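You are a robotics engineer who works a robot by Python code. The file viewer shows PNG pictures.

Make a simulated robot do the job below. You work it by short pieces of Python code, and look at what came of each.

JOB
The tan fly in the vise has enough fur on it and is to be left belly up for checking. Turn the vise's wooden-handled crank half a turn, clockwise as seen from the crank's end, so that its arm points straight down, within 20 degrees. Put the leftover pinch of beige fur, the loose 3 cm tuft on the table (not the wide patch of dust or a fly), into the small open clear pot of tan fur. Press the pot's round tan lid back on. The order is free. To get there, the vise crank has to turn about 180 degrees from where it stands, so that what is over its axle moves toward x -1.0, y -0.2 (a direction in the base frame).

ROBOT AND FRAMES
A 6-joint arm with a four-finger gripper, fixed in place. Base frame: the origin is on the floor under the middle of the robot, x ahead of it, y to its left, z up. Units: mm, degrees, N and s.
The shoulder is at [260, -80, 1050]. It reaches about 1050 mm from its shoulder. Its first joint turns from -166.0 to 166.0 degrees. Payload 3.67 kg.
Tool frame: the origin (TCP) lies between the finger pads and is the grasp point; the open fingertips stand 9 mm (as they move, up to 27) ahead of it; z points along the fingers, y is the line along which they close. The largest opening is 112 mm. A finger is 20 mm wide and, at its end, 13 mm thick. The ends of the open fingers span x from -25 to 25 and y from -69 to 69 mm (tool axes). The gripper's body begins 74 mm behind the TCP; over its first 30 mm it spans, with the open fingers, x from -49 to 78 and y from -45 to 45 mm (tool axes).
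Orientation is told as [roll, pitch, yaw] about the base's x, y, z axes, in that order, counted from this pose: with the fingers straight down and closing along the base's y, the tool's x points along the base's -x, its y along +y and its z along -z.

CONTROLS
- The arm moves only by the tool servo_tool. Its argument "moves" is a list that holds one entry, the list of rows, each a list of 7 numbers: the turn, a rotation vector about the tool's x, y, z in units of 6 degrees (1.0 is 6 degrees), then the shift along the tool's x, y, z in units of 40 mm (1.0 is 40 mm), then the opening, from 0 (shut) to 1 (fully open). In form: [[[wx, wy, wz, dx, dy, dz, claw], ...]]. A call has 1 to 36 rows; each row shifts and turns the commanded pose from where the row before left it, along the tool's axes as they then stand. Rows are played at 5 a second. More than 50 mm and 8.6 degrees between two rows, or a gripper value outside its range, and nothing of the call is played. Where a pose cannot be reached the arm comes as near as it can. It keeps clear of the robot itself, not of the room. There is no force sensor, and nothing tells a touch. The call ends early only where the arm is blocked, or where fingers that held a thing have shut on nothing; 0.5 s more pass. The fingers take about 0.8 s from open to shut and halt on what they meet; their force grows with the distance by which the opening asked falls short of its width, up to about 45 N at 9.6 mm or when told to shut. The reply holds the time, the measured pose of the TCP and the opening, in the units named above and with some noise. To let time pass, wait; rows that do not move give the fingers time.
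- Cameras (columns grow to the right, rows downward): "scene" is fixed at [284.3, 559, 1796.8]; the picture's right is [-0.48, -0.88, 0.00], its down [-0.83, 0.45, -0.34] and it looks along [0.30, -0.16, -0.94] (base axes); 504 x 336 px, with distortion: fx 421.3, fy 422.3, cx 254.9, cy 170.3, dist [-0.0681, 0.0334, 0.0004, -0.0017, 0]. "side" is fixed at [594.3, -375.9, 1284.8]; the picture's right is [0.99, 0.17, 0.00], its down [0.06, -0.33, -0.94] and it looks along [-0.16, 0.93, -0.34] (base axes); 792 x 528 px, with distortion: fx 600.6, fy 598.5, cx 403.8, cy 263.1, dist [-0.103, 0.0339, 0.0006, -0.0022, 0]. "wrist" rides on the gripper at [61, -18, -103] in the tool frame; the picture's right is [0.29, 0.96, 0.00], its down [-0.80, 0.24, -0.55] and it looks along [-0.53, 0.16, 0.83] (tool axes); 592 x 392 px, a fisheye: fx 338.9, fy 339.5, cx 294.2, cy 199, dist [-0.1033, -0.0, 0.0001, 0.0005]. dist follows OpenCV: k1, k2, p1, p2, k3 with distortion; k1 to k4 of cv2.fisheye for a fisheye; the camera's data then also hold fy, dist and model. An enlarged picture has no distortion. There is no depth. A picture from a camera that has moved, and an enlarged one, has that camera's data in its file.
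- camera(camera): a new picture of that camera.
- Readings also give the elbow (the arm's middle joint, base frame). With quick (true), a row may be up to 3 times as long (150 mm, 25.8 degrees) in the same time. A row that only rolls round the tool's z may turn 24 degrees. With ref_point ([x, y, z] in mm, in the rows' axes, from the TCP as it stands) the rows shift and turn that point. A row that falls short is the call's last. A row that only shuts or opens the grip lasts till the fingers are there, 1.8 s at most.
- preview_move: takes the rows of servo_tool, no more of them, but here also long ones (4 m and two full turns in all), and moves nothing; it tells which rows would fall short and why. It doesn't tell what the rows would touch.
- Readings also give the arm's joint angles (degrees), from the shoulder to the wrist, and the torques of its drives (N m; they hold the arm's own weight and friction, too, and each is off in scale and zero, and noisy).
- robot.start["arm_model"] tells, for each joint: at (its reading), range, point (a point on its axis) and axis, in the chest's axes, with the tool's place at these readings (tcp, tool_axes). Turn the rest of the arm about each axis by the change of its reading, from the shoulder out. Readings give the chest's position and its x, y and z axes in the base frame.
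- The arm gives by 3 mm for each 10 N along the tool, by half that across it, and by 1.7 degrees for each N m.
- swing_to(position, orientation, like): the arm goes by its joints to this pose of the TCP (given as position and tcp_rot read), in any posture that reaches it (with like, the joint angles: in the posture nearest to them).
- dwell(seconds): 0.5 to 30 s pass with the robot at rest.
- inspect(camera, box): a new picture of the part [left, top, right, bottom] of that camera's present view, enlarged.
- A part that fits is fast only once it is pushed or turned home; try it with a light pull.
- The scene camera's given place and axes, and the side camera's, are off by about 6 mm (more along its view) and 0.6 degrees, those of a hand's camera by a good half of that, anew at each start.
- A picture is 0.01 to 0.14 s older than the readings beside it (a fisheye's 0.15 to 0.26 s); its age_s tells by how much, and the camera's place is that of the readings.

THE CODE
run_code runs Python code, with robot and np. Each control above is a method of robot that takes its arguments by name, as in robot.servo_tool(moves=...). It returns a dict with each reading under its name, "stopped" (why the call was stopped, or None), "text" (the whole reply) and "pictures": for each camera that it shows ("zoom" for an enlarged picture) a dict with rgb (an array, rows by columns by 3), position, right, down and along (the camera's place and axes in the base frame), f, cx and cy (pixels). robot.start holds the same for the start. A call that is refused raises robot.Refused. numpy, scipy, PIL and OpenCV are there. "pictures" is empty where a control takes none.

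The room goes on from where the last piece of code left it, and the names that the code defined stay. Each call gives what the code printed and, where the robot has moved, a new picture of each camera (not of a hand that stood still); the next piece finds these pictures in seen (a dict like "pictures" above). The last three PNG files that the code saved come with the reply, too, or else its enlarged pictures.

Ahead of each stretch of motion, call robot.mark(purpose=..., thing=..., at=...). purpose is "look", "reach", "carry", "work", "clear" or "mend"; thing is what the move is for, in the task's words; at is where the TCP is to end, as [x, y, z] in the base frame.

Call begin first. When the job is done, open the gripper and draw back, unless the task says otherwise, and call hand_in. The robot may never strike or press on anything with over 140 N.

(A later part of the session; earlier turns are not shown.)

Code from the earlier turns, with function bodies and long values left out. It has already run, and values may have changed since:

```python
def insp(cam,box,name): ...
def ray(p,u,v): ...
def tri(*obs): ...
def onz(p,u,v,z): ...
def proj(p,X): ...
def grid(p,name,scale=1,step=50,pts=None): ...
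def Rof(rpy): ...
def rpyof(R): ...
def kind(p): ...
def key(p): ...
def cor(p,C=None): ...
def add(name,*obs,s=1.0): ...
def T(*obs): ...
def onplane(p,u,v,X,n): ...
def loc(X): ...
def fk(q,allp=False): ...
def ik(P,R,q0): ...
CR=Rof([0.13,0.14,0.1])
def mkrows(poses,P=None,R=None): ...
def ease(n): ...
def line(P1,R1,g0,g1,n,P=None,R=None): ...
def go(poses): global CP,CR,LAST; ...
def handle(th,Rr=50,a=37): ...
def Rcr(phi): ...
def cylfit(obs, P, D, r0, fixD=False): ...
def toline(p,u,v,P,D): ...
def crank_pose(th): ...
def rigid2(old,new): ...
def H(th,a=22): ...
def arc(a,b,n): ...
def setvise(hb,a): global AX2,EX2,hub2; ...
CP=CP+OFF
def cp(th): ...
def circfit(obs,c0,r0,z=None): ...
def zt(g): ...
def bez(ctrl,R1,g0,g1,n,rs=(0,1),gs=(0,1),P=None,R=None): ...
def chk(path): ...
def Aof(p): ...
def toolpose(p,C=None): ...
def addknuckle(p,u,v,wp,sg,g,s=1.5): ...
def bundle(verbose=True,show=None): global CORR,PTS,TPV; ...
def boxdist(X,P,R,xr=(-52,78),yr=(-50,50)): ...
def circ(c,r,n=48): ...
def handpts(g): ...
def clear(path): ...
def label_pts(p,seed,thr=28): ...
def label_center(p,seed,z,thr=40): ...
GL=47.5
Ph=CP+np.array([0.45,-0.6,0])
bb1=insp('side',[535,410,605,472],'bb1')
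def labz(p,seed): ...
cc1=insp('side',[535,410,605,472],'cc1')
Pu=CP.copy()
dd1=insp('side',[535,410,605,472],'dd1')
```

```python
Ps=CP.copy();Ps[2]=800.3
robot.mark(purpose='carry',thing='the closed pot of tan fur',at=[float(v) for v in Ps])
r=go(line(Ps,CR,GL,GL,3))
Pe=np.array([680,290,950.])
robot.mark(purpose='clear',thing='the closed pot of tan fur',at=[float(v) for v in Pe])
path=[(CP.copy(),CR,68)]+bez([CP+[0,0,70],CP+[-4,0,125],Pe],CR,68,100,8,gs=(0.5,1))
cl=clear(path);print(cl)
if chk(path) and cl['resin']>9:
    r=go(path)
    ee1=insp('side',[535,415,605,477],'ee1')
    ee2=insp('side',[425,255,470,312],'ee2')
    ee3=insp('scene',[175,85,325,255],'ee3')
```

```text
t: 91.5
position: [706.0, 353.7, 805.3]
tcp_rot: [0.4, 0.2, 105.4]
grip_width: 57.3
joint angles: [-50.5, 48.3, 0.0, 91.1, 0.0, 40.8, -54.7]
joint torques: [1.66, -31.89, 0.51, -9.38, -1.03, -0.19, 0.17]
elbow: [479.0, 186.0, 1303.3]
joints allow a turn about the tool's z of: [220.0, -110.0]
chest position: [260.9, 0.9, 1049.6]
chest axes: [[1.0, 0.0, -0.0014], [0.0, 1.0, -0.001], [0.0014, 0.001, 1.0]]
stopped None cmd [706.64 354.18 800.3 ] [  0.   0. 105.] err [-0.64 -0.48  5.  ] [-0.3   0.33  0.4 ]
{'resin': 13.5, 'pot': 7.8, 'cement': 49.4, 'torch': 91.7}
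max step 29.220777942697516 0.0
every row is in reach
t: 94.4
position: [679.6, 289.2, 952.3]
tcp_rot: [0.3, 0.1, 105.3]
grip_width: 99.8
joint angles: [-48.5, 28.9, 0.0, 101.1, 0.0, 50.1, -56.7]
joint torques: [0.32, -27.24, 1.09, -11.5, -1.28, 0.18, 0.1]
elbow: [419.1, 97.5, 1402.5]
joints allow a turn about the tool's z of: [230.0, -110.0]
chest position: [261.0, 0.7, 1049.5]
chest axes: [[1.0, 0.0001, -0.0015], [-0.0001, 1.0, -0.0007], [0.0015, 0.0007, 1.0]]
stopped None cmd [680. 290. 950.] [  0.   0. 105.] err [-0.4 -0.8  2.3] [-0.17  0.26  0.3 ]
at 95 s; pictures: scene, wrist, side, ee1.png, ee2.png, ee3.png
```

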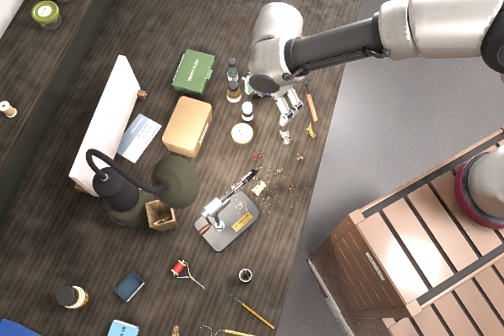

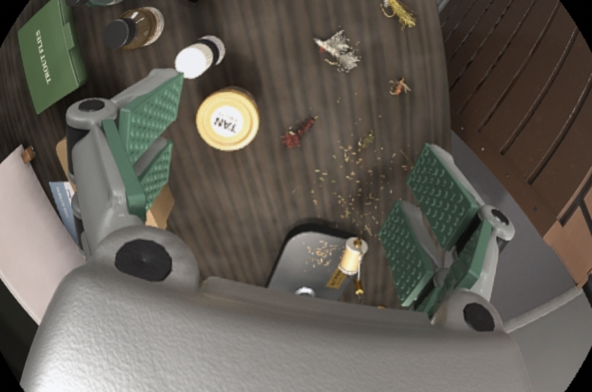

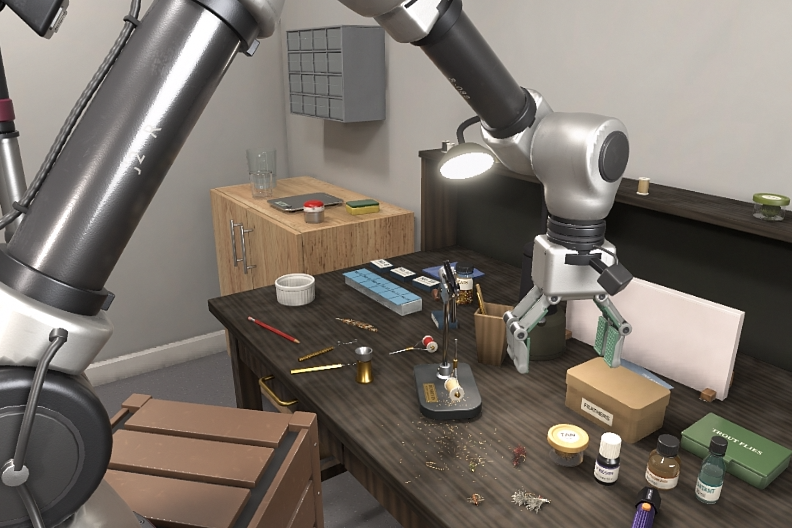

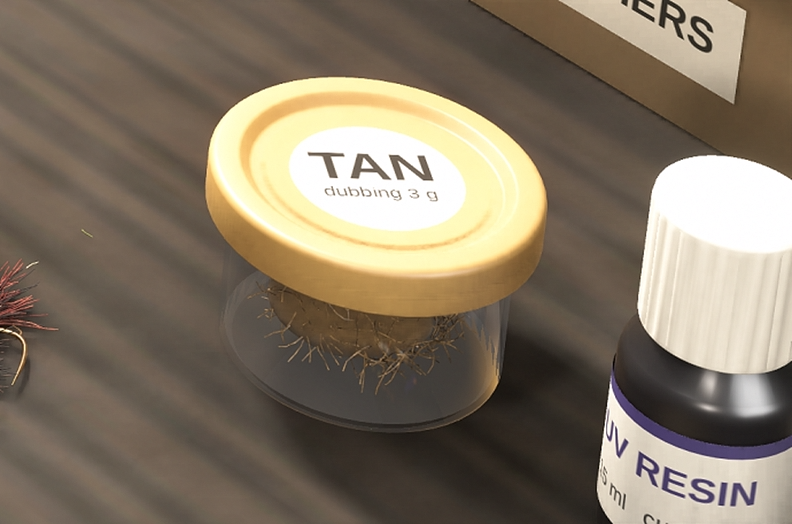

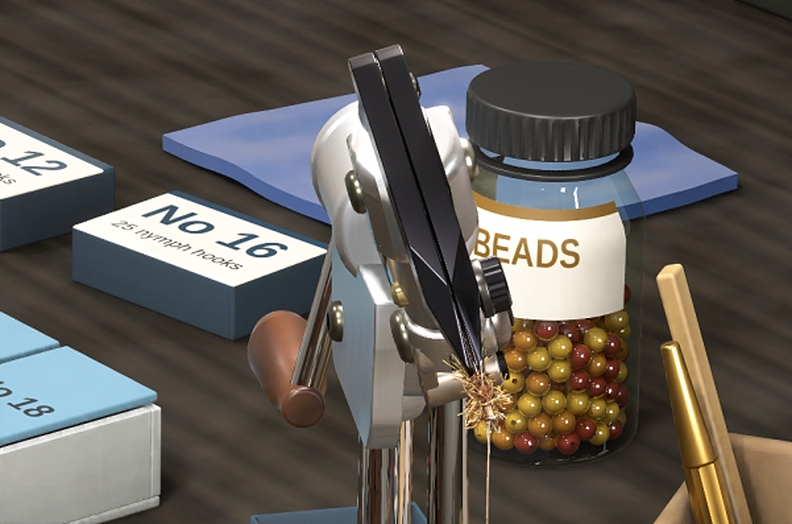

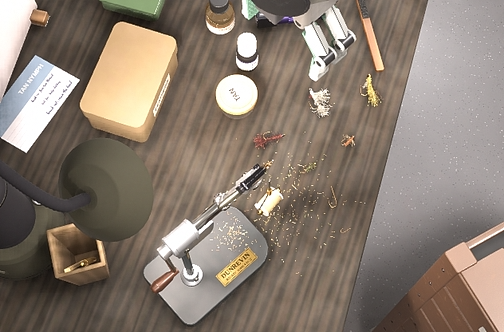

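Request:
hand_in()

```text
Handed in.
```

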